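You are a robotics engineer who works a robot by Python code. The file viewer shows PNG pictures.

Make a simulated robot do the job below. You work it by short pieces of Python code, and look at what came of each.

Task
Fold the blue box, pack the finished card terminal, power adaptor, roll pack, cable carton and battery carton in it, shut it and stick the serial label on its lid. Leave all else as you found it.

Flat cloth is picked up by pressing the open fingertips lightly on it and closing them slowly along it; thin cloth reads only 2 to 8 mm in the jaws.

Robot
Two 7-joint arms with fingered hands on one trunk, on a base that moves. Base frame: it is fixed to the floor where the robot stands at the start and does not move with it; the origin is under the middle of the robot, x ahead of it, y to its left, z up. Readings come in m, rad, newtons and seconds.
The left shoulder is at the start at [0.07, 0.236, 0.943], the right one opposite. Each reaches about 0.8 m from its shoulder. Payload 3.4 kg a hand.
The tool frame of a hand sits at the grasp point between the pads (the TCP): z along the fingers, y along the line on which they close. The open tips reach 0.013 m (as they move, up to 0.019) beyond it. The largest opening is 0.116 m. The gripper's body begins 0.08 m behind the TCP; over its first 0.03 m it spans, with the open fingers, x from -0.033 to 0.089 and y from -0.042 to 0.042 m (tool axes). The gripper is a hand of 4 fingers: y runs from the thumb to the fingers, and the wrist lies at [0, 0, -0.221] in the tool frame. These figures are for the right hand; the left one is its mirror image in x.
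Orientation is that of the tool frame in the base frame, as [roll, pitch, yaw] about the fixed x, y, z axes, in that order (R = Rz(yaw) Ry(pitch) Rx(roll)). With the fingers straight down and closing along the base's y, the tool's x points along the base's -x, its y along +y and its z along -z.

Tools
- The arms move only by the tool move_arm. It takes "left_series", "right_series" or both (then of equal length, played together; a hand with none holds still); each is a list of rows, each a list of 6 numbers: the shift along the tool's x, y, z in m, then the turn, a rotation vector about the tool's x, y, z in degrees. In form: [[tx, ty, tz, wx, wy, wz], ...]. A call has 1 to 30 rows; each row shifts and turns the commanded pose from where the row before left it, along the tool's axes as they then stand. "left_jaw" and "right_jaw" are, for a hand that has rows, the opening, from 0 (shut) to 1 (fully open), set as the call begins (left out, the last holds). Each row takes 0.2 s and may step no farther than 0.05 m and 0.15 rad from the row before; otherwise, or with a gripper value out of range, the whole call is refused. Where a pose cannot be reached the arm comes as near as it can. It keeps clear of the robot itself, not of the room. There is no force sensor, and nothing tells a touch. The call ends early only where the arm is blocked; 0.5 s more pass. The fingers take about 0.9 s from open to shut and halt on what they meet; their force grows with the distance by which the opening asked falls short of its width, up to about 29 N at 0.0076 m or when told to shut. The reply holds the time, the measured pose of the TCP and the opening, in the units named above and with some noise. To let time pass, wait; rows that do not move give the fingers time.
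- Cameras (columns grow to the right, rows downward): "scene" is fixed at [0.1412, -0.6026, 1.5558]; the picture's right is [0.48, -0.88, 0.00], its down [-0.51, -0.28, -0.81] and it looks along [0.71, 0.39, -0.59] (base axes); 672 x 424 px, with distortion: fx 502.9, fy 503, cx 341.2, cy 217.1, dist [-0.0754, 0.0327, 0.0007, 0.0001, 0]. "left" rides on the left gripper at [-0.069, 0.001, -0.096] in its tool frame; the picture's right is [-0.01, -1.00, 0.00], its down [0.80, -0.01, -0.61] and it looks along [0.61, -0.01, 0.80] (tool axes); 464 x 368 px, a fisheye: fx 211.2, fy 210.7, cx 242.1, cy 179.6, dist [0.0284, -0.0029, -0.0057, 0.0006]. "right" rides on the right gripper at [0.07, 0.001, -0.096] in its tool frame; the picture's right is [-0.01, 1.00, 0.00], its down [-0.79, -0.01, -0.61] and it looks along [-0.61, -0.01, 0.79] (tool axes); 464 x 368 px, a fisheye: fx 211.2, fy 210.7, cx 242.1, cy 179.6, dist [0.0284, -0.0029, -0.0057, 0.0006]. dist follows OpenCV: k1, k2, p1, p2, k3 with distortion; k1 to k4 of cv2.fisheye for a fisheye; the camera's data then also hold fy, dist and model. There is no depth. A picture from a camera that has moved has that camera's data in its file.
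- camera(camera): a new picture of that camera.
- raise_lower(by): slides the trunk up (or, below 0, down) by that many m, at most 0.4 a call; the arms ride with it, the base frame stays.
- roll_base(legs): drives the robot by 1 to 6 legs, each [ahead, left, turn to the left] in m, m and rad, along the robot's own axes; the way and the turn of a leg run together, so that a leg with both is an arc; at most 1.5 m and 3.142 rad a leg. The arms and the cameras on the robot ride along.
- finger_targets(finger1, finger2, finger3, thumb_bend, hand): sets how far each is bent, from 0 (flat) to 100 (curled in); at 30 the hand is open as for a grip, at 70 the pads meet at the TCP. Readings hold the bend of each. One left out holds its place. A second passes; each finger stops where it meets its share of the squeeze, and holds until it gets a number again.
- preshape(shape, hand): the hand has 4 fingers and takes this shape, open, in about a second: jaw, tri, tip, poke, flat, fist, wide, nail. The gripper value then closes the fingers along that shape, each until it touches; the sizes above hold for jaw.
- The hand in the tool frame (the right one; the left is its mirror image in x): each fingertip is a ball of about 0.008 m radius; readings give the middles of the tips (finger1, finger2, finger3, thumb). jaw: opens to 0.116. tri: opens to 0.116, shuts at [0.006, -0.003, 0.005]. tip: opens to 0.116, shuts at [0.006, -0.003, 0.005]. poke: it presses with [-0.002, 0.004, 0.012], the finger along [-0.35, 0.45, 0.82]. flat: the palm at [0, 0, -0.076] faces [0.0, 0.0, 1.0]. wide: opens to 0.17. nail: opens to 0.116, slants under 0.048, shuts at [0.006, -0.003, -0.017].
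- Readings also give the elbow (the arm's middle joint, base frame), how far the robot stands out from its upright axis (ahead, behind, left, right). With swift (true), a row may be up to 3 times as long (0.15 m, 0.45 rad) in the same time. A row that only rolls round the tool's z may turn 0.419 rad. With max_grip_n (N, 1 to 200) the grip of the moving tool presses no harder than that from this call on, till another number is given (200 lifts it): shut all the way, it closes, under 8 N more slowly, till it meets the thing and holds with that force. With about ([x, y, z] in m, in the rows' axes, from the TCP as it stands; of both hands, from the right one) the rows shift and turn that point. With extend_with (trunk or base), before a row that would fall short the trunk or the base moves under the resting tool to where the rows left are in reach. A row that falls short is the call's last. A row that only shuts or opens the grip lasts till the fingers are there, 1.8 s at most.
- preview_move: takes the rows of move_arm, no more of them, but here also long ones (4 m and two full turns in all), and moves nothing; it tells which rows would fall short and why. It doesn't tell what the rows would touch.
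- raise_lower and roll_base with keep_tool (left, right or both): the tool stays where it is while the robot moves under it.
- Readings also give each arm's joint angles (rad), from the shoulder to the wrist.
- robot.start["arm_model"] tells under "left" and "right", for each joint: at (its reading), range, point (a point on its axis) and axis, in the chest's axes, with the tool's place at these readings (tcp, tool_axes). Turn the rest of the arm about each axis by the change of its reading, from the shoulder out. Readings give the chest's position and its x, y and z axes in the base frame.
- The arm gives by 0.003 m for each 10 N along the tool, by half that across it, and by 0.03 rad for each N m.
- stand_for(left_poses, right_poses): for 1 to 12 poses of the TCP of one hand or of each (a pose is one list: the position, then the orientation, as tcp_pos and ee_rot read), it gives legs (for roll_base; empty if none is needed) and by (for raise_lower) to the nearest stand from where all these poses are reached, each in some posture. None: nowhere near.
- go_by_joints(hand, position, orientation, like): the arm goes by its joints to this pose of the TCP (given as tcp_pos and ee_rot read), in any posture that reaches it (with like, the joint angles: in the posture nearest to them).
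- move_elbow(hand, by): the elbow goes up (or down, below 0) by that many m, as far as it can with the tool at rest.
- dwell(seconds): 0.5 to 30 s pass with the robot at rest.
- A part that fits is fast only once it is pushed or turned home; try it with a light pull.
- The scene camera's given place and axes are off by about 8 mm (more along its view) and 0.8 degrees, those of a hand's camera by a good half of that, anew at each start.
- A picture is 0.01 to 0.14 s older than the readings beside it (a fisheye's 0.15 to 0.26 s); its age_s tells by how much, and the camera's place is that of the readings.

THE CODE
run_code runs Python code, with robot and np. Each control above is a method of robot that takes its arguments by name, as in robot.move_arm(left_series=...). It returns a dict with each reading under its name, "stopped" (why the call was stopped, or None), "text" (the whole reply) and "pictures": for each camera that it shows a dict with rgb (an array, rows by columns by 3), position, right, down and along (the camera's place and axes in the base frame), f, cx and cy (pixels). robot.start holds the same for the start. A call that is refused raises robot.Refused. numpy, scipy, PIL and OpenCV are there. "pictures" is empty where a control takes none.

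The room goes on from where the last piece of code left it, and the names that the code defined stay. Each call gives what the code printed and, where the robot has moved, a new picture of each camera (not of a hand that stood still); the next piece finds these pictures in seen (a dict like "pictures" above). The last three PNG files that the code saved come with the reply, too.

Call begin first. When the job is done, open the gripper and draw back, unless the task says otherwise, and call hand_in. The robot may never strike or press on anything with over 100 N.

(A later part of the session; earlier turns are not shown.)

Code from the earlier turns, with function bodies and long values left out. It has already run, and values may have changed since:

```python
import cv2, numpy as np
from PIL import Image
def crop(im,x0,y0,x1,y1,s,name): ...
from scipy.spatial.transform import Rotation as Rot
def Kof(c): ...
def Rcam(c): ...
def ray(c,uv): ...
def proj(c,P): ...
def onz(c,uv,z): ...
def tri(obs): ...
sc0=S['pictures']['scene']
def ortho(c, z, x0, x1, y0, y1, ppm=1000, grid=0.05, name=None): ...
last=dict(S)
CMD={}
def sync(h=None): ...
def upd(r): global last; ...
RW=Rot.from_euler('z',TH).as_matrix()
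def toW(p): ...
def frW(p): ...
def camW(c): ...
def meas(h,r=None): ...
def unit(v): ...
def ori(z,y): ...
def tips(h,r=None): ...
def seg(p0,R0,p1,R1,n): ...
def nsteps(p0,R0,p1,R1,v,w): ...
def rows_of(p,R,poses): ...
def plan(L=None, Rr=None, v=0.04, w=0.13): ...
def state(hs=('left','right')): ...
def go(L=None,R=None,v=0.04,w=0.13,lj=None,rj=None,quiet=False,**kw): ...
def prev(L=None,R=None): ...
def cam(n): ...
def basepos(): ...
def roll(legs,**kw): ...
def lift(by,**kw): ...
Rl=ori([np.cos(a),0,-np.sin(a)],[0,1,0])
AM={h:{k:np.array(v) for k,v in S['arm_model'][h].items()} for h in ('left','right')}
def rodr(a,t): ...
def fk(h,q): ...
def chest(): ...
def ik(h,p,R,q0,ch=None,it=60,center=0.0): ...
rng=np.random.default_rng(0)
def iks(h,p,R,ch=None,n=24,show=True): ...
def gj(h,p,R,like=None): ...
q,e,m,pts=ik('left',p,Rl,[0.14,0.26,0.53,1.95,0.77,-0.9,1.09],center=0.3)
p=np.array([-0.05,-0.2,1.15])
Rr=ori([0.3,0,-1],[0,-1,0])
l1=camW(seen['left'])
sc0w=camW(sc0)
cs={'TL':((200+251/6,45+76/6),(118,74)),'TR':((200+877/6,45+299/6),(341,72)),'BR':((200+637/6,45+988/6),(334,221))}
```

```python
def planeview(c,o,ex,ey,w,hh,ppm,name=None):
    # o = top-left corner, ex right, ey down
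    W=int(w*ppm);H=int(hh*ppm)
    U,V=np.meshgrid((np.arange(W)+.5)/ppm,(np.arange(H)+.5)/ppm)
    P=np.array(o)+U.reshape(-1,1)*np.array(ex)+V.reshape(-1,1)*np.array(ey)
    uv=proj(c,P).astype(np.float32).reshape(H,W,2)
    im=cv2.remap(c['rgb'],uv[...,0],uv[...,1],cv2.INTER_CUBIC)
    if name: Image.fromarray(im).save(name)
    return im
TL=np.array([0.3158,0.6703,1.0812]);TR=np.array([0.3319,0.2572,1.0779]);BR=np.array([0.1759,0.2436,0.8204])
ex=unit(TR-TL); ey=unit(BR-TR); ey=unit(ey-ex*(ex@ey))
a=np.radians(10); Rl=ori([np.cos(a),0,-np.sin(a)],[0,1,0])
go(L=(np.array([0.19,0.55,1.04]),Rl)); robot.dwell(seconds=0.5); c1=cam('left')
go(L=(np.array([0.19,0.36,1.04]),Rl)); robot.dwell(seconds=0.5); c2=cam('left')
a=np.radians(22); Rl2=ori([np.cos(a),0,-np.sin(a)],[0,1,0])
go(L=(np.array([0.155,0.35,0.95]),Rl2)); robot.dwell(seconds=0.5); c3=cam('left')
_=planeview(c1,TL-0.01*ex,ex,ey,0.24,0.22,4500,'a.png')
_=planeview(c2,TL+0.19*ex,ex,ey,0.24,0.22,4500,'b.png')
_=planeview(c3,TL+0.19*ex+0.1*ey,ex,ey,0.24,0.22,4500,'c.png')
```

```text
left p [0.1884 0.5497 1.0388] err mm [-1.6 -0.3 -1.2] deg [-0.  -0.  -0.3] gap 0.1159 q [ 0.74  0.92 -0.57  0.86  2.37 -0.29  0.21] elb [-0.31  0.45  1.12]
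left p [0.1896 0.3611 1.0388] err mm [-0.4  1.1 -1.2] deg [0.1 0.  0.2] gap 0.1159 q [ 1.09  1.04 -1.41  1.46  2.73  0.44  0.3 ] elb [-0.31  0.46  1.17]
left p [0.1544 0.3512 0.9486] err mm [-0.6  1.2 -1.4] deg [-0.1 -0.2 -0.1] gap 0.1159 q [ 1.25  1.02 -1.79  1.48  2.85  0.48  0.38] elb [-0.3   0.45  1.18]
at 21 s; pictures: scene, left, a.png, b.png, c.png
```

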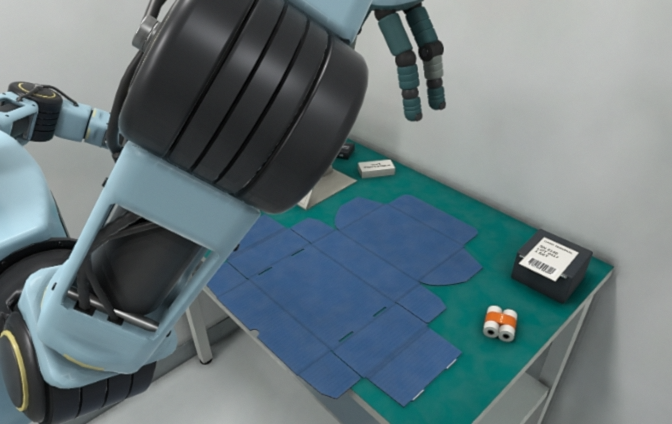

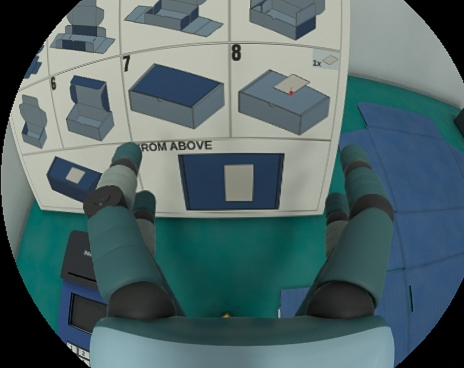

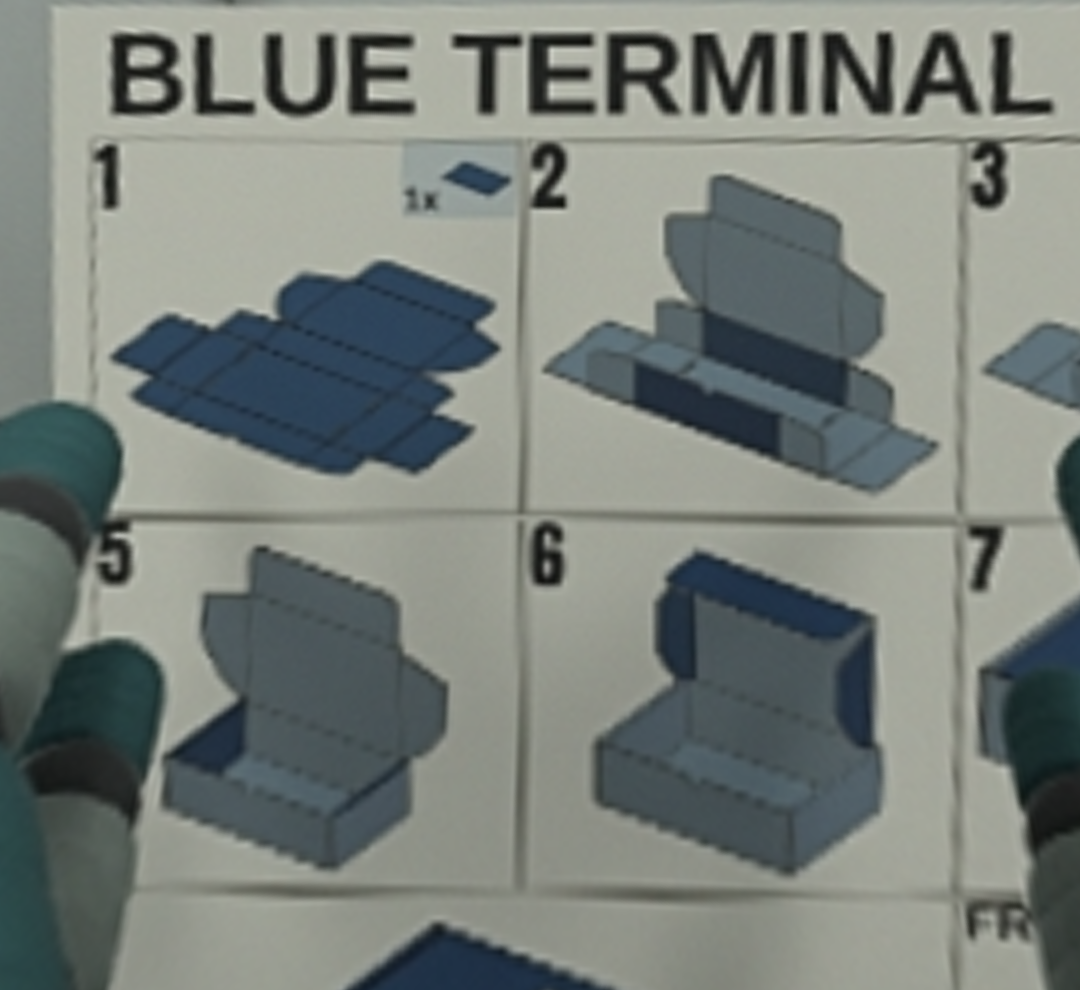

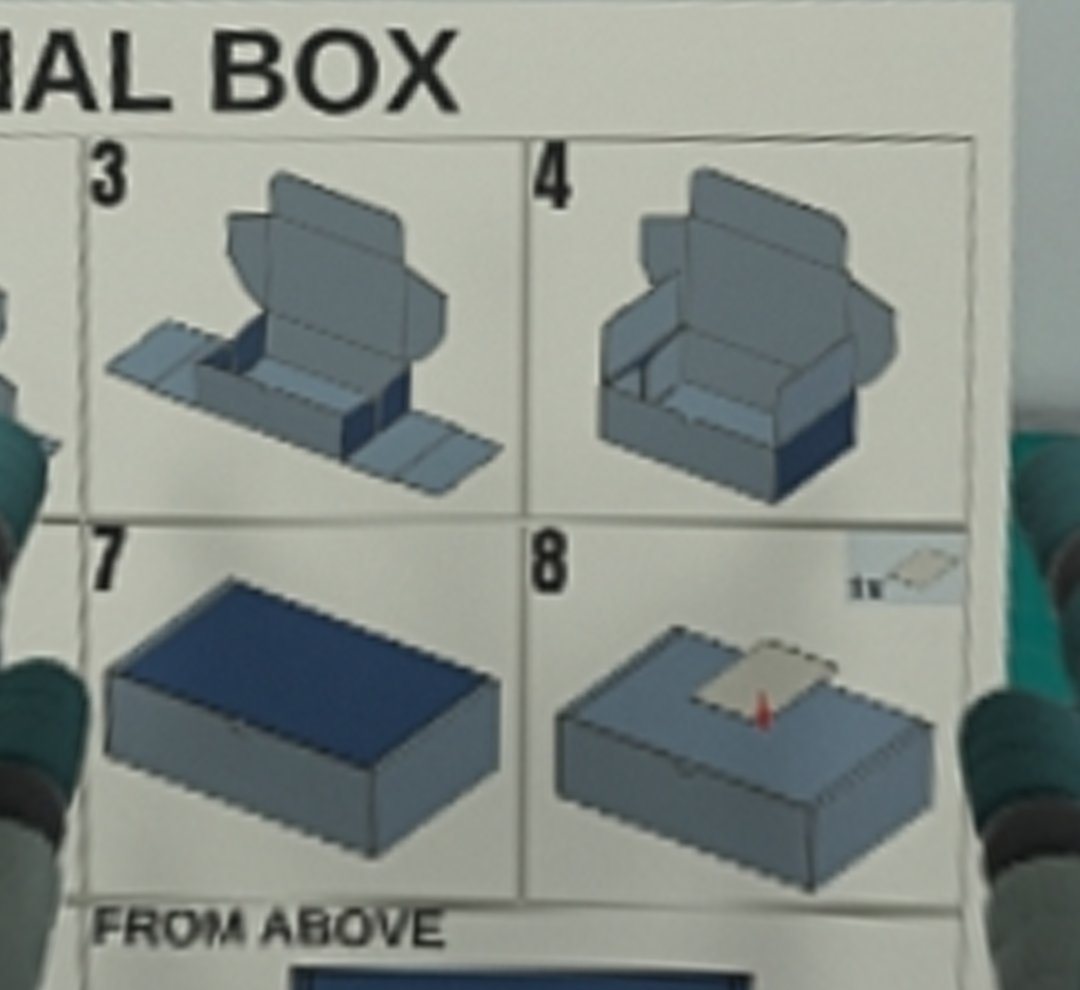

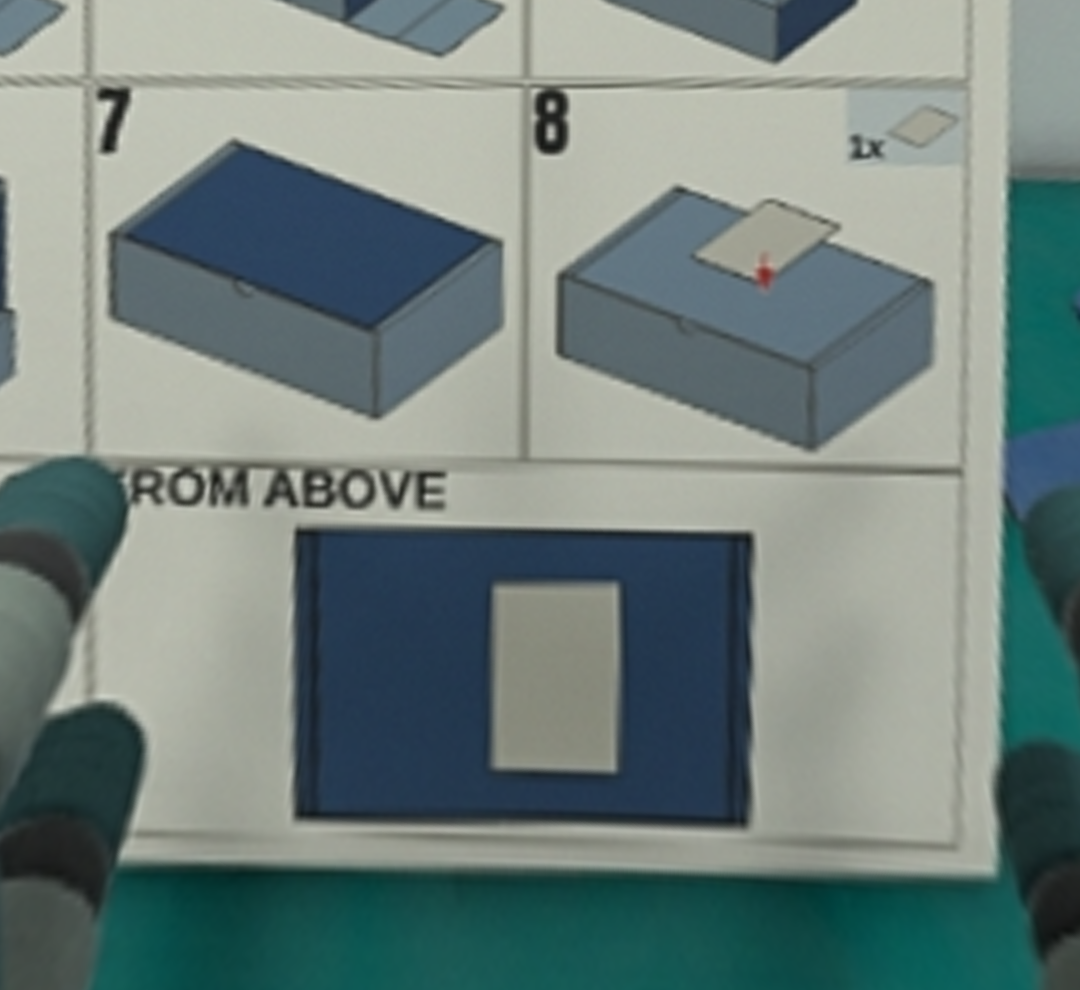

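```python
def fwd(h,a,yaw=0):
    # fingers pointing forward and a degrees below the horizontal, camera on top
    a=np.radians(a); Z=Rot.from_euler('z',yaw,degrees=True).as_matrix()
    return Z@ori([np.cos(a),0,-np.sin(a)],[0,1 if h=='left' else -1,0])
go(L=[(np.array([0.08,0.33,1.02]),None),(np.array([-0.02,0.2,1.05]),fwd('left',50))])
p=np.array([-0.03,-0.2,1.05]); o=iks('right',p,fwd('right',50))
q=o[0][0]
gj('right',p,fwd('right',50),q)
```

```text
left p [0.1046 0.3377 0.9942] err mm [124.6 137.7 -55.8] deg [ -0.3 -28.3  -0.4] gap 0.1159 q [ 1.93  1.05 -2.56  1.83  2.86  0.65  0.66] elb [-0.31  0.46  1.27]
   right [-0.73  2.29  0.6   2.33 -2.19  0.91  0.08] margin 0.18 elbow [-0.3  -0.43  1.37]
   right [ 1.42  1.13 -1.5   2.33 -2.32  1.33 -0.29] margin 0.18 elbow [-0.31 -0.47  1.22]
   right [ 0.28  0.24 -0.22  2.33  0.13 -1.86  1.9 ] margin 0.15 elbow [-0.35 -0.29  0.99]
   right [-0.57  2.51  0.41  2.33  0.96 -0.72 -2.88] margin 0.06 elbow [-0.31 -0.39  1.42]
   right [ 0.21 -0.33 -0.03  2.33  2.83  1.81 -1.78] margin 0.03 elbow [-0.37 -0.15  0.99]
right p [-0.0301 -0.2004  1.05  ] err mm [-0.1 -0.4  0. ] deg [0.  0.1 0. ] gap 0.1161 q [-0.73  2.29  0.6   2.33 -2.18  0.92  0.08] elb [-0.3  -0.43  1.37]
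at 25 s; pictures: scene, right, left
```

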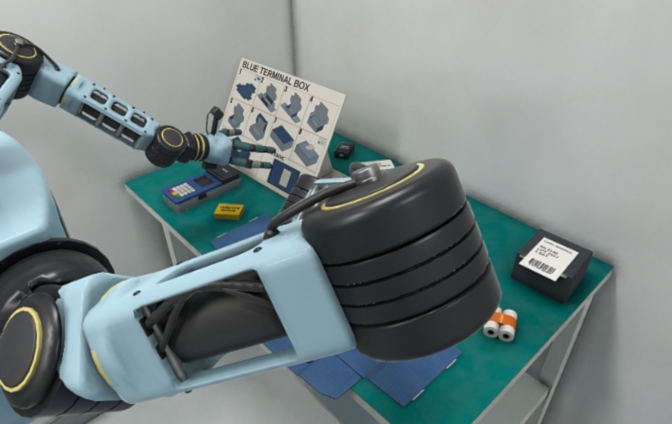

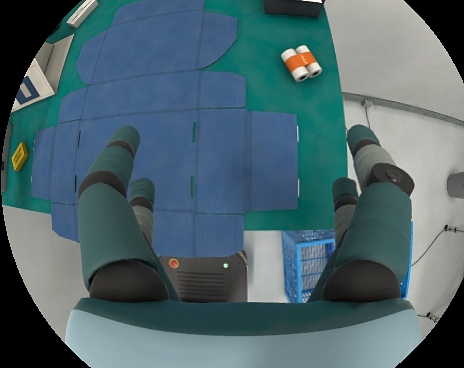

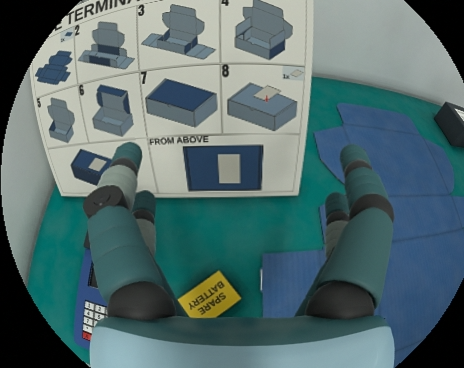

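```python
sync('left')
STD=('clock','left_','right_','trunk travel','robot x','stands out','chest')
def extra(r): return [l for l in r['text'].split('\n') if not l.startswith(STD)]
r=upd(robot.move_elbow(hand='left',by=-0.2)); print(extra(r)); state(['left'])
r=upd(robot.move_elbow(hand='right',by=-0.2)); print(extra(r)); state(['right'])
o=iks('left',*CMD['left'])
o=iks('left',[-0.02,0.2,1.05],fwd('left',50))
```

```text
['left hand out of reach, approached as far as the arm can: row 1']
left p [0.1037 0.3381 0.9958] err mm [ 0.  -0.1  0. ] deg [0. 0. 0.] gap 0.1159 q [ 1.93  1.05 -2.56  1.83  2.86  0.65  0.65] elb [-0.31  0.46  1.27]
['right hand out of reach, approached as far as the arm can: row 1']
right p [-0.0301 -0.201   1.0498] err mm [-0.1 -1.  -0.2] deg [-0.1  0.2 -0.2] gap 0.1161 q [-1.14  2.07  1.05  2.33 -2.24  1.16 -0.13] elb [-0.31 -0.46  1.29]
   left [ 0.13  0.27  0.14  1.82  0.37 -0.78  1.47] margin 0.67 elbow [-0.39  0.31  0.98]
   left [ 1.59  1.18 -2.11  1.82 -0.2  -0.61 -2.78] margin 0.22 elbow [-0.33  0.48  1.23]
   left [-1.03  2.36  0.24  1.82 -0.35 -0.73 -2.09] margin 0.12 elbow [-0.27  0.42  1.32]
   left [ 0.12  0.32  0.1   1.82 -2.78  0.77 -1.6 ] margin 0.08 elbow [-0.39  0.32  0.99]
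   left [ 1.85 -0.4   2.46  1.82 -0.18 -1.08 -0.72] margin 0.00 elbow [-0.2   0.15  1.29]
   left [ 0.79  0.97 -0.82  2.29  0.67 -1.54  2.6 ] margin 0.23 elbow [-0.32  0.45  1.13]
   left [ 1.48  1.11 -1.55  2.29 -2.31  1.3  -0.3 ] margin 0.23 elbow [-0.31  0.47  1.23]
   left [ 0.3   0.21 -0.21  2.29  0.11 -1.85  1.88] margin 0.16 elbow [-0.35  0.29  0.99]
   left [-0.59  2.52  0.42  2.29  0.98 -0.71 -2.91] margin 0.04 elbow [-0.3   0.39  1.42]
   left [ 0.24 -0.33 -0.02  2.29  2.83  1.8  -1.78] margin 0.03 elbow [-0.36  0.15  1.  ]
at 26 s; pictures: scene
```

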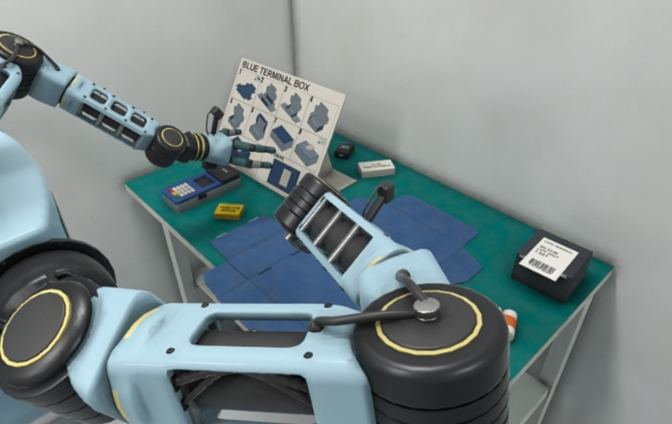

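```python
def go(L=None,R=None,v=0.04,w=0.13,lj=None,rj=None,quiet=False,**kw):
    P=plan(L,R,v,w); n=len(next(iter(P.values()))); ok=True
    for i in range(0,n,30):
        a=dict(kw)
        for h in P: a[h+'_series']=rows_of(*CMD[h],P[h][i:i+30])
        if i==0:
            if lj is not None: a['left_jaw']=lj
            if rj is not None: a['right_jaw']=rj
        r=upd(robot.move_arm(**a)); ex_=extra(r)
        if ex_: print('MSG',ex_)
        if r.get('stopped') or any('reach' in l or 'short' in l for l in ex_):
            for h in P: sync(h)
            ok=False; break
        for h in P: CMD[h]=P[h][i:i+30][-1]
    if not quiet or not ok: state(list(P))
    if not ok: raise RuntimeError('move fell short')
    return ok
roll([[-0.15,0,0]]); lift(0.08)
for h,s in (('left',1),('right',-1)):
    p=np.array([-0.12,0.24*s,1.1]); R=fwd(h,50)
    q,e,m,pts=ik(h,p,R,[0.4,0.4,-0.4,1.8,0.3,-1.3,1.9],center=0.3); print(q,e,m)
    r=gj(h,p,R,q); print(extra(r))
```

```text
base (array([-0.6679, -0.0024]), 0.0030000000000000027)
chest [-0.6694 -0.0003  1.3216]
[ 0.3669  0.4886 -0.2525  2.0752  0.3572 -1.6005  2.0028] 6.0399073919602375e-05 0.4065939645653789
left p [-0.1191  0.2397  1.0991] err mm [ 0.9 -0.3 -0.9] deg [-0.1  0.2  0.3] gap 0.1159 q [ 0.45  0.69 -0.39  2.08  0.49 -1.53  2.18] elb [-0.48  0.4   1.13]
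[]
[ 0.3712  0.4953 -0.2537  2.0796  0.3619 -1.6066  2.0106] 6.159180249604089e-05 0.4004802366370166
right p [-0.1201 -0.2409  1.0997] err mm [-0.1 -0.9 -0.3] deg [-0.3  0.1 -0. ] gap 0.1161 q [ 0.44  0.67 -0.38  2.09  0.48 -1.55  2.16] elb [-0.48 -0.4   1.13]
[]
at 36 s; pictures: scene, right, left
```

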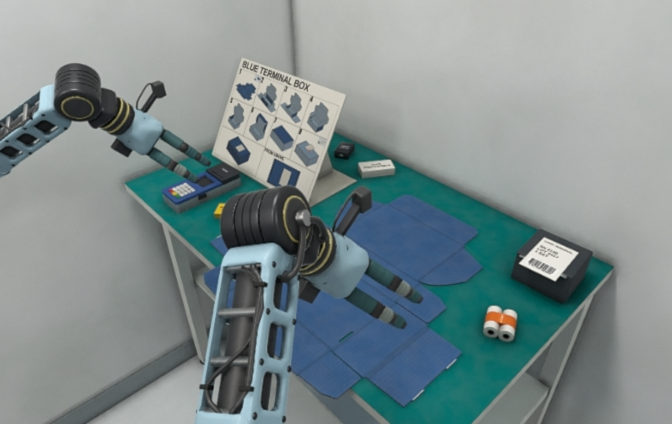

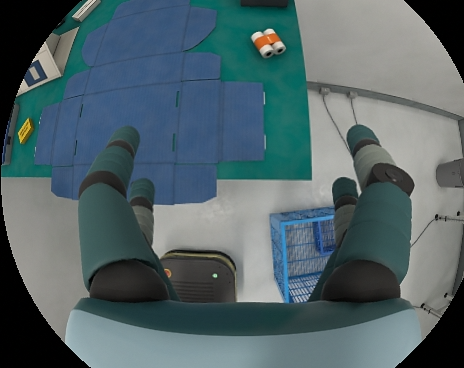

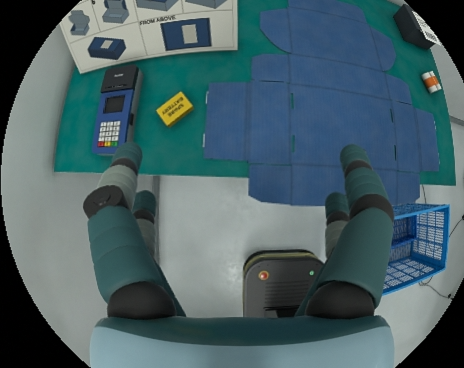

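```python
ims=[]
def hs(tag):
    print(tag,last['right_bend'],last['right_fingertips'],last['right_finger_gap'])
    c=cam('scene'); im=np.ascontiguousarray(cv2.resize(c['rgb'][200:360,300:460],None,fx=2.5,fy=2.5,interpolation=cv2.INTER_CUBIC)); cv2.putText(im,tag,(5,20),0,0.7,(255,255,0),2); ims.append(im)
for sh in ('flat','wide','nail','poke','fist','tip'):
    upd(robot.preshape(shape=sh,hand='right')); hs(sh)
upd(robot.preshape(shape='jaw',hand='right'))
for b in (0,15,45,60):
    upd(robot.finger_targets(finger1=b,finger2=b,finger3=b,thumb_bend=b,hand='right')); hs('b%d'%b)
upd(robot.finger_targets(finger1=100,finger2=100,finger3=30,thumb_bend=30,hand='right')); hs('100/30')
upd(robot.finger_targets(finger1=85,finger2=85,finger3=30,thumb_bend=30,hand='right')); hs('85/30')
upd(robot.preshape(shape='jaw',hand='right'))
Image.fromarray(np.vstack([np.hstack(ims[i:i+4]) for i in (0,4,8)])).save('a.png')
```

```text
flat [53.0, 64.0, 63.0, 0.0] [[0.0193, 0.0279, 0.0151], [-0.019, 0.0112, 0.0131], [-0.0182, -0.0121, 0.0132], [0.0185, 0.0178, 0.0028]] 0.0
wide [1.0, 1.0, 0.0, 0.0] [[0.0191, 0.0908, -0.0113], [-0.0191, 0.0915, -0.0115], [-0.019, -0.0926, -0.0108], [0.0187, -0.0875, -0.0075]] 0.17
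nail [29.0, 29.0, 29.0, 30.0] [[0.0188, 0.0671, 0.0037], [-0.019, 0.0667, 0.004], [-0.0188, -0.0662, 0.0041], [0.0189, -0.0675, 0.0039]] 0.1151
poke [73.0, 73.0, 73.0, 23.0] [[0.0181, 0.0105, -0.0188], [-0.0188, 0.0114, -0.0173], [-0.0192, -0.0121, -0.0187], [0.0032, 0.0048, 0.0059]] 0.0
fist [79.0, 69.0, 70.0, 70.0] [[0.0193, -0.0139, 0.0027], [-0.0192, 0.0053, 0.0099], [-0.0187, -0.0027, 0.0093], [0.0074, -0.0023, 0.0065]] 0.0
tip [41.0, 39.0, 38.0, 30.0] [[0.0179, 0.0494, 0.009], [-0.0186, 0.052, 0.009], [-0.0197, -0.0535, 0.0092], [0.0148, -0.0607, 0.0074]] 0.1151
b0 [2.0, 2.0, 2.0, 4.0] [[0.0193, 0.0916, -0.0101], [-0.0185, 0.0911, -0.01], [-0.0195, -0.0911, -0.0109], [0.018, -0.0933, -0.0112]] 0.1671
b15 [15.0, 15.0, 14.0, 17.0] [[0.0192, 0.0804, -0.0024], [-0.0196, 0.08, -0.0018], [-0.0195, -0.0806, -0.0021], [0.018, -0.0801, -0.002]] 0.1448
b45 [38.0, 40.0, 36.0, 45.0] [[0.0196, 0.0552, 0.0055], [-0.0191, 0.0525, 0.0059], [-0.0188, -0.057, 0.0055], [0.0178, -0.0448, 0.0044]] 0.0842
b60 [60.0, 60.0, 60.0, 60.0] [[0.0188, 0.0232, 0.0052], [-0.0193, 0.0231, 0.0056], [-0.0193, -0.0226, 0.0051], [0.0178, -0.0239, 0.0048]] 0.0309
100/30 [89.0, 89.0, 36.0, 30.0] [[0.0187, -0.0192, -0.0197], [-0.0193, -0.0188, -0.0183], [-0.0187, -0.0574, 0.0058], [0.0176, -0.0666, 0.0052]] 0.0379
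85/30 [85.0, 85.0, 30.0, 30.0] [[0.0191, -0.0123, -0.0156], [-0.0187, -0.0127, -0.0157], [-0.0191, -0.0662, 0.0052], [0.0176, -0.0666, 0.0052]] 0.0413
at 52 s; pictures: scene, a.png
```

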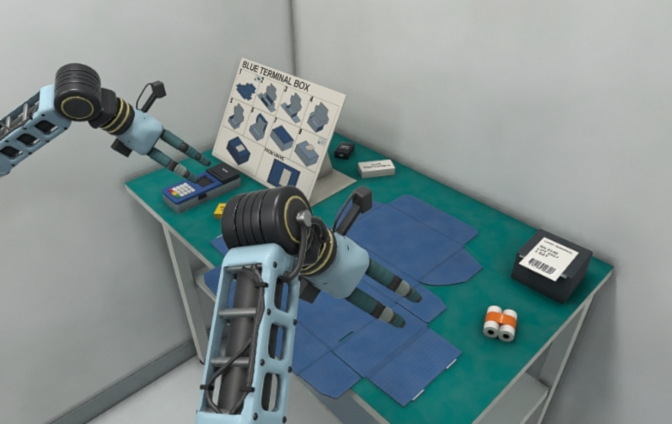

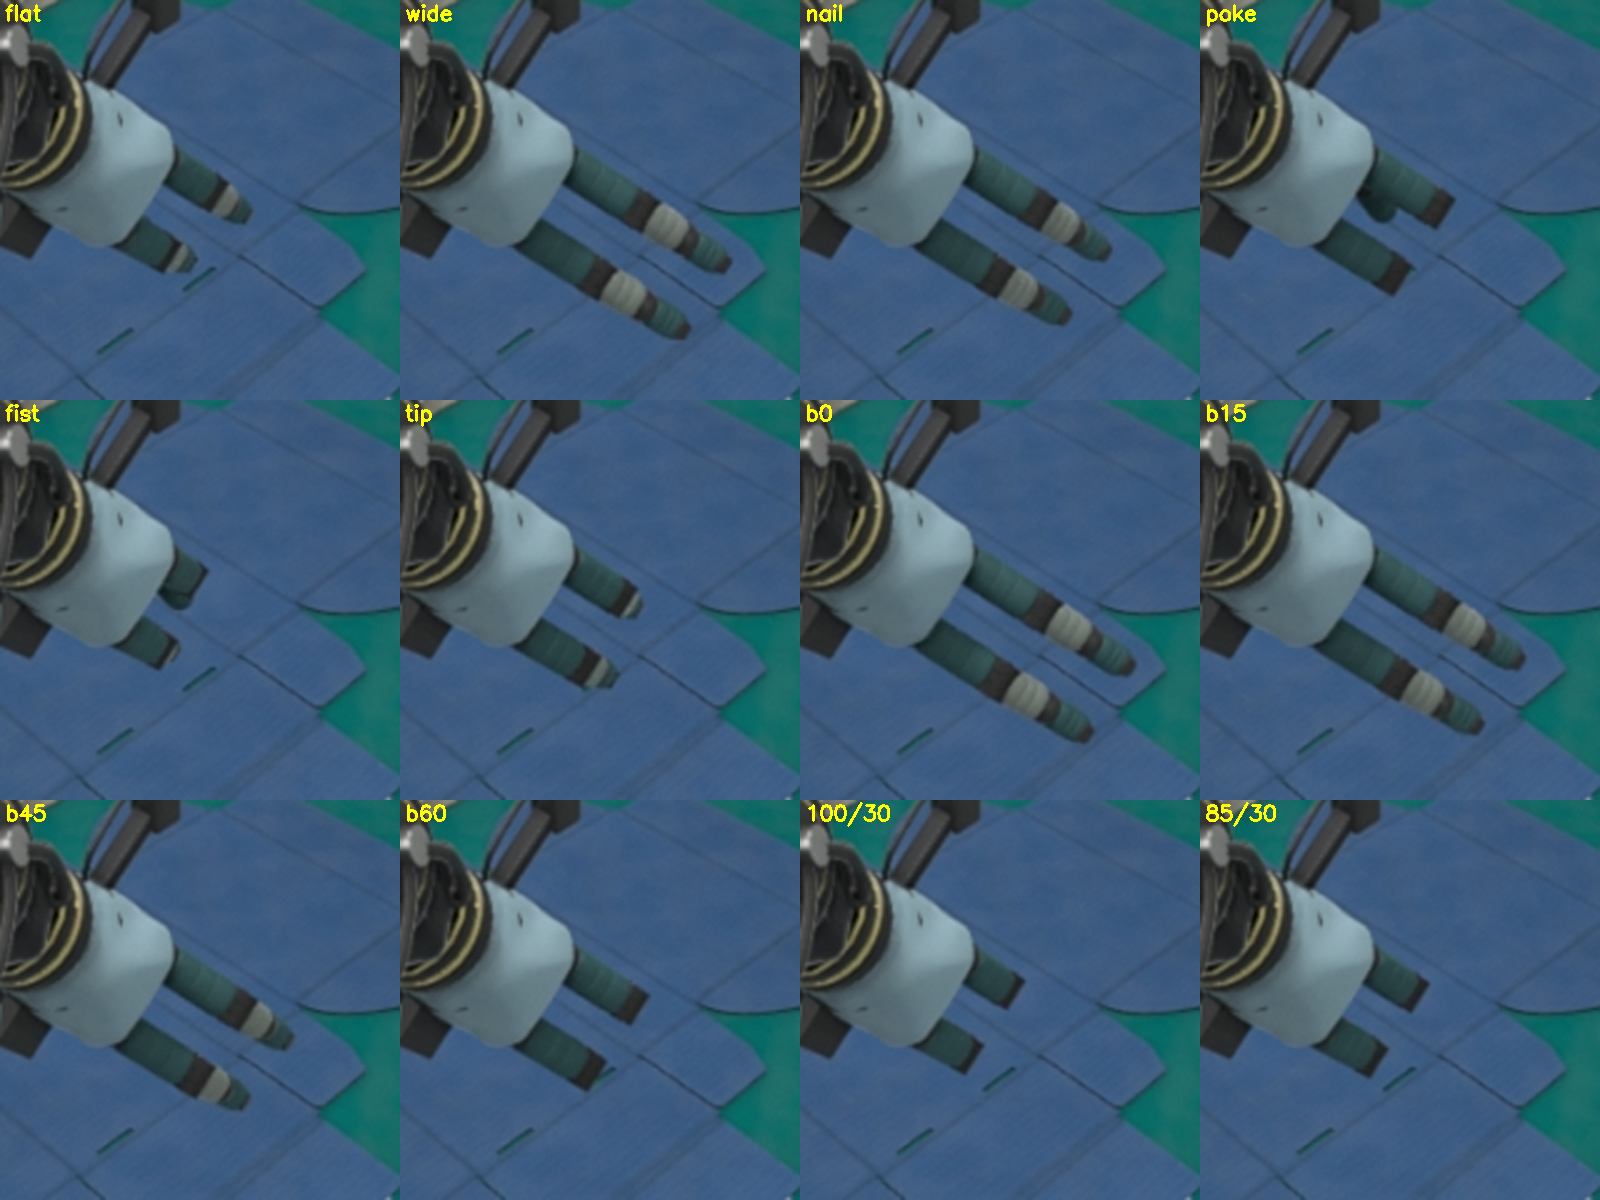

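```python
roll([[0.09,0,0]])
calib=[]
def snap(h):
    r=upd(robot.dwell(seconds=0.5)); r=upd(robot.camera(camera=h)); c=camW(r['pictures'][h]); c['h']=h; return c
for h,s in (('left',1),('right',-1)):
    for (x,y,z,a,yaw) in ((0.0,0.13,1.0,55,0),(0.0,0.02,0.98,60,-20),(-0.03,0.1,0.93,65,-45),(0.05,0.2,0.95,75,-70),(0.12,0.05,1.0,45,-10),(-0.06,0.12,0.93,45,0),(0.0,0.2,0.92,55,10)):
        tg=(np.array([x,y*s,z]),fwd(h,a,yaw*s))
        go(**{'L' if h=='left' else 'R':tg},quiet=True); calib.append(snap(h))
    go(**{'L' if h=='left' else 'R':(np.array([-0.05,0.3*s,1.05]),fwd(h,50))})
Image.fromarray(np.vstack([np.hstack([c['rgb'] for c in calib[i:i+4]]) for i in (0,3,7,10)])).save('a.png')
```

```text
base (array([-0.5822,  0.0013]), 0.0020000000000000018)
MSG ["left joints allow a turn about the tool's z of: [6.283, -1.222]"]
MSG ["left joints allow a turn about the tool's z of: [5.934, -1.222]"]
MSG ["left joints allow a turn about the tool's z of: [4.712, -2.094]"]
MSG ["left joints allow a turn about the tool's z of: [3.491, -2.618]"]
MSG ["left joints allow a turn about the tool's z of: [6.109, -1.222]"]
MSG ["left joints allow a turn about the tool's z of: [6.283, -1.222]"]
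MSG ["left joints allow a turn about the tool's z of: [6.283, -1.222]"]
MSG ["left joints allow a turn about the tool's z of: [5.585, -1.745]"]
left p [-0.0521  0.3001  1.0497] err mm [-2.1  0.1 -0.3] deg [ 0.1 -0.2 -0.2] gap 0.1159 q [ 0.2   0.96 -0.32  2.1   0.6  -1.22  2.21] elb [-0.46  0.45  1.17]
MSG ["right joints allow a turn about the tool's z of: [1.222, -6.283]"]
MSG ["right joints allow a turn about the tool's z of: [1.222, -5.934]"]
MSG ["right joints allow a turn about the tool's z of: [2.094, -4.712]"]
MSG ["right joints allow a turn about the tool's z of: [2.618, -3.491]"]
MSG ["right joints allow a turn about the tool's z of: [1.222, -6.109]"]
MSG ["right joints allow a turn about the tool's z of: [1.047, -6.283]"]
MSG ["right joints allow a turn about the tool's z of: [1.222, -6.283]"]
MSG ["right joints allow a turn about the tool's z of: [1.745, -5.585]"]
right p [-0.0521 -0.2978  1.0509] err mm [-2.1  2.2  0.9] deg [-0.2 -0.2 -0.2] gap 0.1159 q [ 0.18  0.92 -0.29  2.11  0.58 -1.26  2.2 ] elb [-0.45 -0.45  1.16]
at 87 s; pictures: scene, right, left, a.png
```

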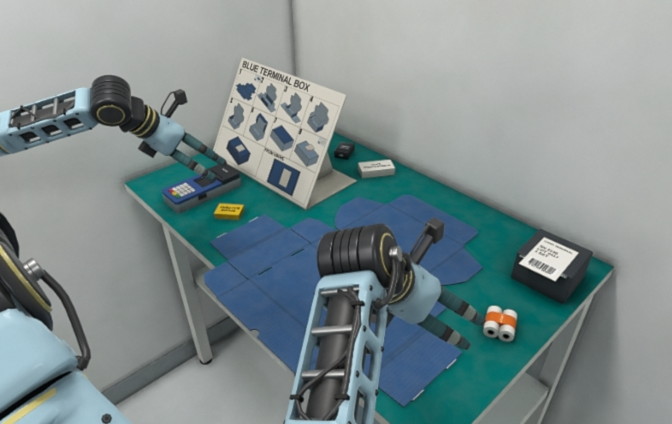

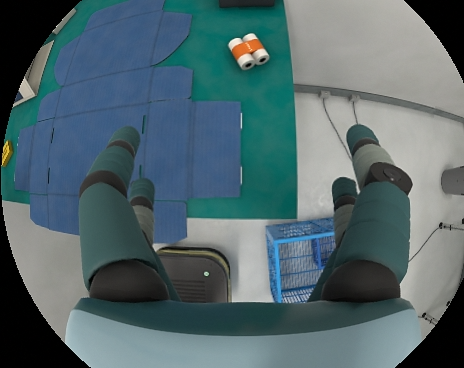

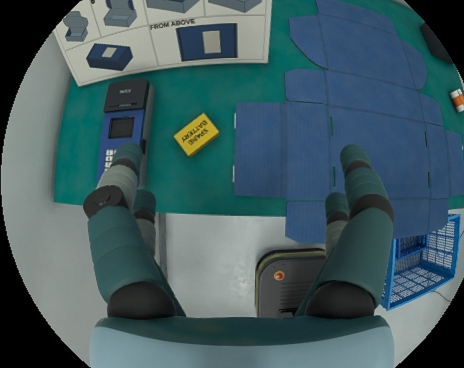

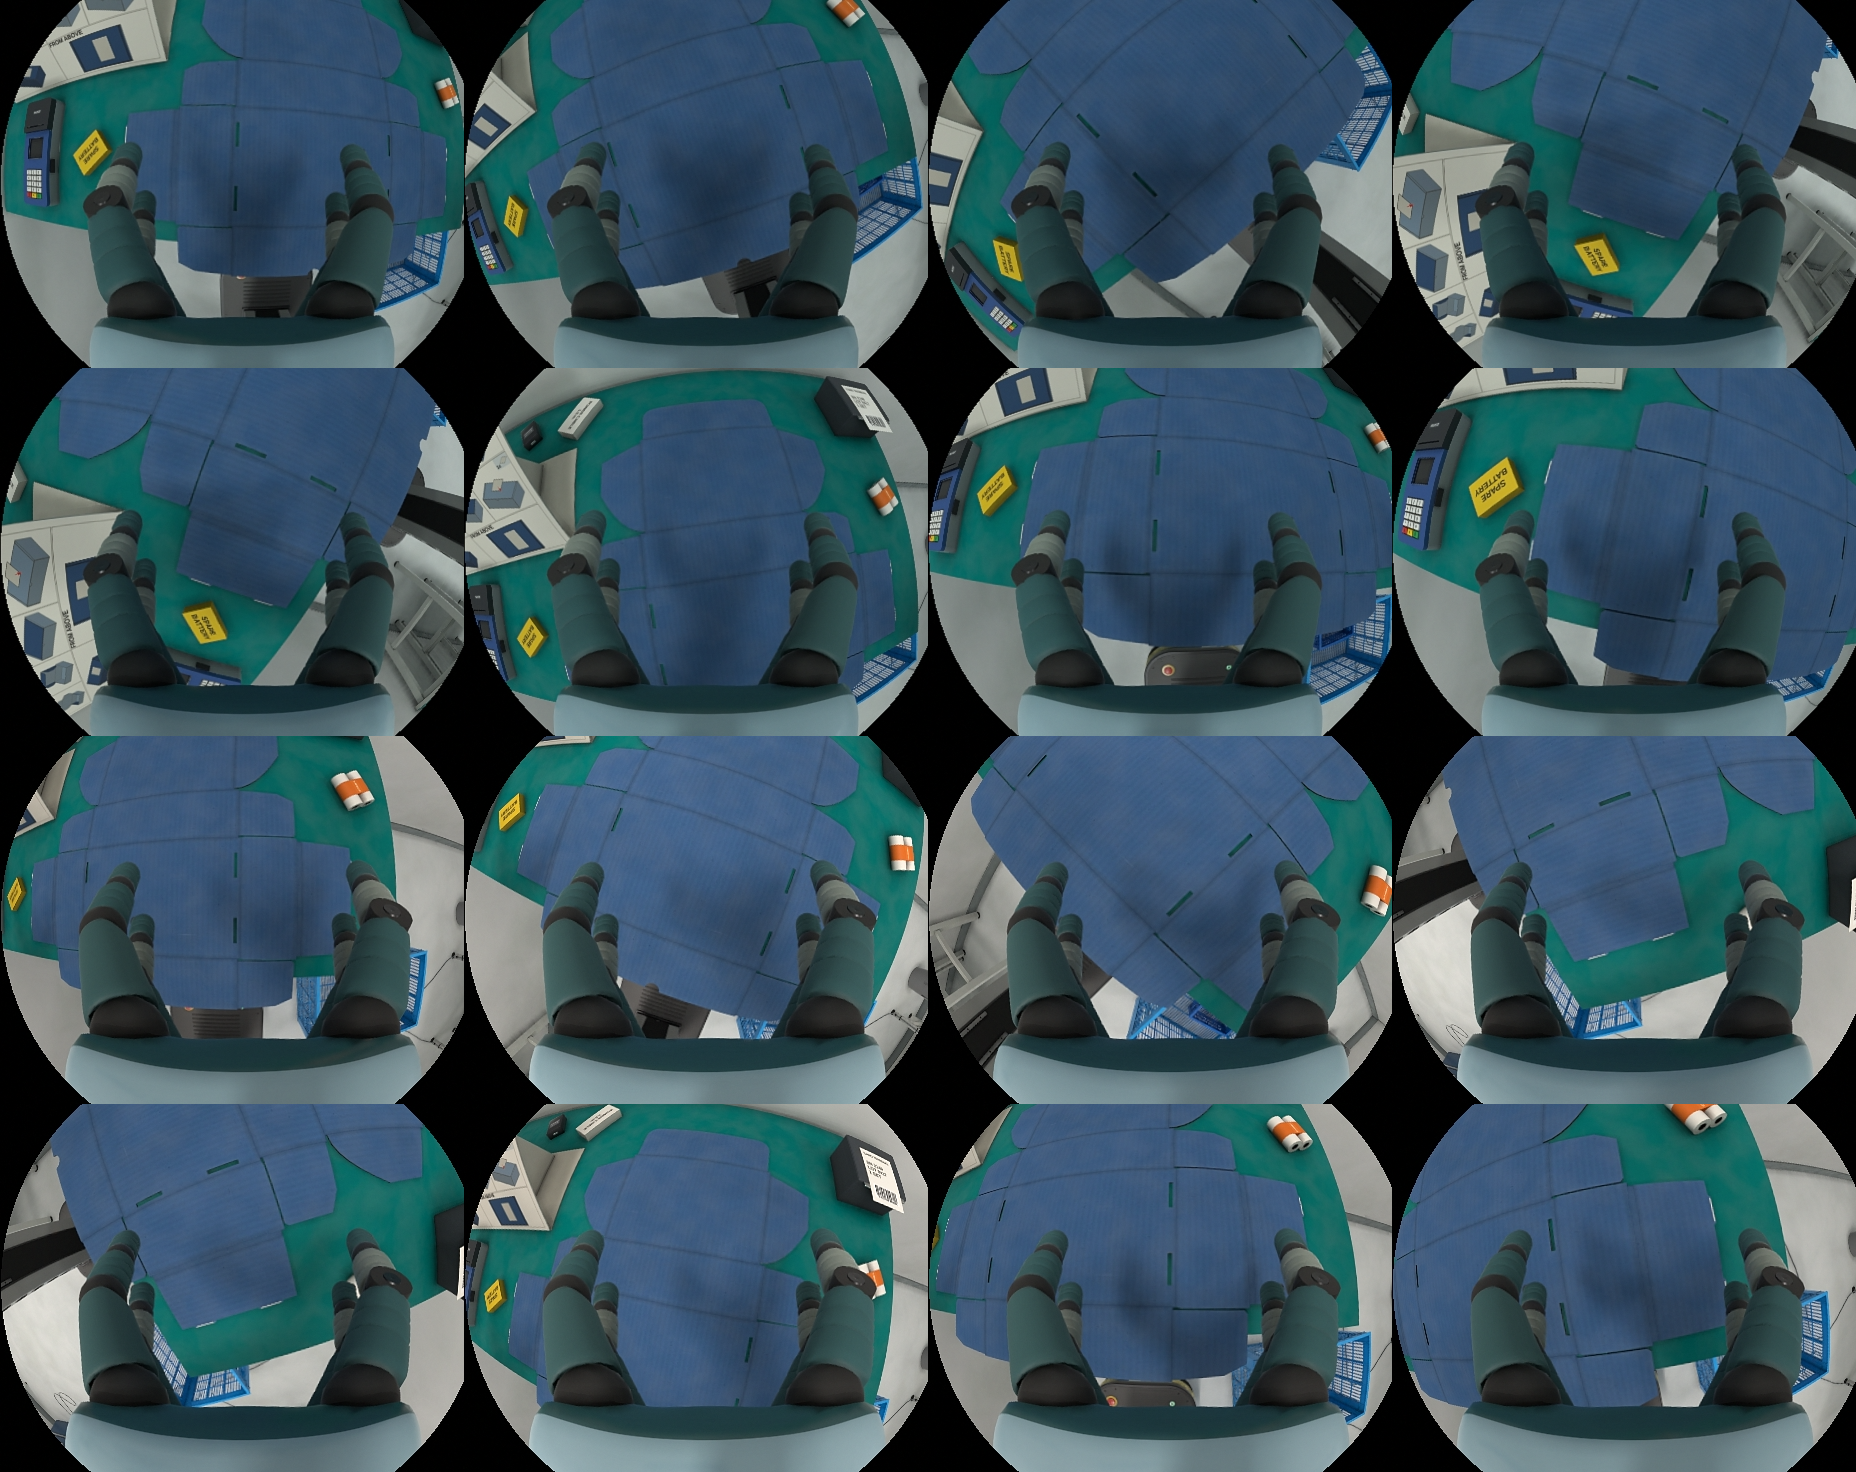

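```python
from scipy.optimize import least_squares
from scipy import ndimage as ndi
slots0=np.array([[0.05,0.130,0.822],[-0.042,0.131,0.822],[0.046,-0.123,0.822],[-0.046,-0.121,0.822]])
obs=[]
for i,c in enumerate(calib):
    for j,P in enumerate(slots0):
        uv=proj(c,P)[0]
        if not(10<uv[0]<454 and 8<uv[1]<300): continue
        im=ortho(c,0.822,P[0]-0.035,P[0]+0.035,P[1]-0.02,P[1]+0.02,2000,0).astype(float)
        f=im[...,2]; bg=np.median(f); 
        d=np.clip((ndi.median_filter(f,31)-f)/bg,0,None); lab,n=ndi.label(d>0.17)
        for k in range(1,n+1):
            m=lab==k; rr,cc=np.nonzero(m); L=(rr.max()-rr.min())/2; Wd=(cc.max()-cc.min())/2
            if 29<L<38 and Wd<9 and m.sum()>150 and (im[...,2]<im[...,1]*1.1).mean()<0.12:
                x=P[0]+0.035-((rr.max()+rr.min())/2+.5)/2000; y=P[1]+0.02-(np.average(cc,weights=d[m])+.5)/2000
                obs.append((i,j,proj(c,[x,y,0.822])[0])); print(i,c['h'],j,round(x,4),round(y,4),L,Wd)
def corr(c,d):
    R=Rcam(c); o=dict(c); o['position']=c['position']+R@d[:3]; R2=R@Rot.from_rotvec(d[3:]).as_matrix()
    o['right'],o['down'],o['along']=R2.T; return o
def res(x):
    D={'left':x[:6],'right':x[6:12]}; P=np.c_[x[12:20].reshape(4,2),np.full(4,x[20])]; r=[]
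    for i,j,uv in obs:
        c=corr(calib[i],D[calib[i]['h']]); r+=list((proj(c,P[j])[0]-uv)/1.0)
    r+=list(x[:12]/np.tile([0.003]*3+[0.005]*3,2))
    return np.array(r)
x0=np.r_[np.zeros(12),slots0[:,:2].ravel(),0.822]
so=least_squares(res,x0); print(np.sqrt(np.mean(res(x0)[:-12]**2)),np.sqrt(np.mean(so.fun[:-12]**2))); print(so.x)
print(np.sqrt(np.diag(np.linalg.inv(so.jac.T@so.jac))))
```

```text
0 left 0 0.0538 0.1364 35.0 5.0
0 left 1 -0.0372 0.1384 36.0 6.0
0 left 2 0.0485 -0.1159 35.5 5.0
1 left 0 0.0558 0.1398 35.0 5.5
1 left 1 -0.036 0.1422 35.5 4.5
1 left 2 0.05 -0.1134 34.5 5.0
2 left 0 0.0583 0.1415 36.0 5.5
2 left 1 -0.0335 0.1435 36.5 5.5
2 left 3 -0.0392 -0.1086 36.0 5.5
3 left 0 0.0602 0.1422 36.0 5.0
3 left 1 -0.0318 0.1441 36.0 5.0
4 left 0 0.055 0.1378 34.5 4.5
5 left 0 0.0555 0.1366 35.5 5.0
5 left 1 -0.0353 0.1385 35.0 4.5
5 left 2 0.049 -0.1126 35.5 5.0
5 left 3 -0.0407 -0.1116 36.0 5.0
6 left 0 0.054 0.1352 35.5 5.0
6 left 1 -0.0372 0.1368 36.0 5.5
6 left 2 0.0485 -0.1151 35.5 6.5
6 left 3 -0.0425 -0.1145 35.5 6.5
7 right 0 0.0672 0.1393 35.0 5.5
7 right 2 0.0622 -0.1191 36.0 4.5
7 right 3 -0.0312 -0.117 36.0 5.5
8 right 0 0.0662 0.1379 36.0 5.0
8 right 2 0.061 -0.1205 36.5 5.0
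8 right 3 -0.0322 -0.1186 37.0 5.5
9 right 1 -0.0272 0.1465 37.0 5.5
9 right 2 0.0608 -0.1158 37.0 5.0
9 right 3 -0.033 -0.1137 36.5 5.5
10 right 2 0.059 -0.1138 36.5 5.5
10 right 3 -0.0342 -0.1115 37.0 5.5
11 right 2 0.0578 -0.1187 37.0 5.5
12 right 0 0.0672 0.1428 35.0 6.0
12 right 1 -0.0265 0.1448 37.5 6.0
12 right 2 0.0622 -0.1183 37.0 4.5
12 right 3 -0.032 -0.1167 36.5 5.5
13 right 0 0.0672 0.1431 35.0 7.0
13 right 1 -0.0262 0.1449 37.0 7.5
13 right 2 0.0625 -0.1172 36.5 5.0
13 right 3 -0.0312 -0.1153 37.0 5.5
7.328365886603046 0.47015383705103153
[ 0.0008 -0.0052 -0.0025  0.0057  0.0044 -0.0015 -0.0003  0.0027  0.0033 -0.0022  0.0002 -0.002   0.0612  0.1349 -0.03    0.1369  0.0567 -0.1182 -0.0348
 -0.1163  0.8244]
[0.0011 0.0012 0.0014 0.0039 0.0032 0.0023 0.0011 0.0012 0.0014 0.0038 0.0032 0.0023 0.0007 0.0007 0.0007 0.0007 0.0007 0.0007 0.0007 0.0007 0.0015]
at 87 s; pictures: none, as the robot has not moved
```

```python
DC={'left':so.x[:6].copy(),'right':so.x[6:12].copy(),'scene':np.zeros(6)}
slotsP=np.c_[so.x[12:20].reshape(4,2),np.full(4,so.x[20])]
def C(c,n): 
    o=corr(camW(c),DC[n]); o['h']=n; return o
def snap(h,wait=0.5):
    if wait: upd(robot.dwell(seconds=wait))
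    r=upd(robot.camera(camera=h)); return C(r['pictures'][h],h)
cal=[corr(c,DC[c['h']]) for c in calib]
def handmask(h):
    m=np.zeros((368,464),np.uint8); cv2.circle(m,(242,180),228,1,-1)
    if h=='left':
        cv2.fillPoly(m,[np.array([[110,138],[148,138],[162,200],[165,260],[190,312],[295,312],[320,255],[320,195],[335,138],[372,138],[400,200],[400,368],[80,368],[78,190]])],0)
    else:
        cv2.fillPoly(m,[np.array([[108,120],[146,120],[162,185],[162,250],[188,297],[302,297],[328,240],[326,180],[342,120],[380,120],[420,175],[420,368],[65,368],[72,185]])],0)
    return m
def mosaic(cs,z,x0,x1,y0,y1,ppm):
    H=int((x1-x0)*ppm); W=int((y1-y0)*ppm)
    X,Y=np.meshgrid(x1-(np.arange(H)+.5)/ppm,y1-(np.arange(W)+.5)/ppm,indexing='ij')
    P=np.stack([X.ravel(),Y.ravel(),np.full(X.size,z)],1); acc=np.zeros((H,W,3)); ws=np.zeros((H,W))+1e-9
    for c in cs:
        uv=proj(c,P).astype(np.float32).reshape(H,W,2)
        im=cv2.remap(c['rgb'],uv[...,0],uv[...,1],cv2.INTER_CUBIC)
        m=cv2.remap(np.minimum(ndi.distance_transform_edt(np.pad(handmask(c['h']),1))[1:-1,1:-1],15).astype(np.float32),uv[...,0],uv[...,1],cv2.INTER_LINEAR)
        d=np.linalg.norm(P-c['position'],axis=1).reshape(H,W); w=m*(0.2/d)**8
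        acc+=im*w[...,None]; ws+=w
    return (acc/ws[...,None]).clip(0,255).astype(np.uint8)
im=mosaic(cal,0.826,-0.2,0.45,-0.35,0.35,2000)
im=np.clip(im.astype(float)*1.6,0,255).astype(np.uint8)
Image.fromarray(im).save('a.png')
```

```text
at 87 s; pictures: a.png
```

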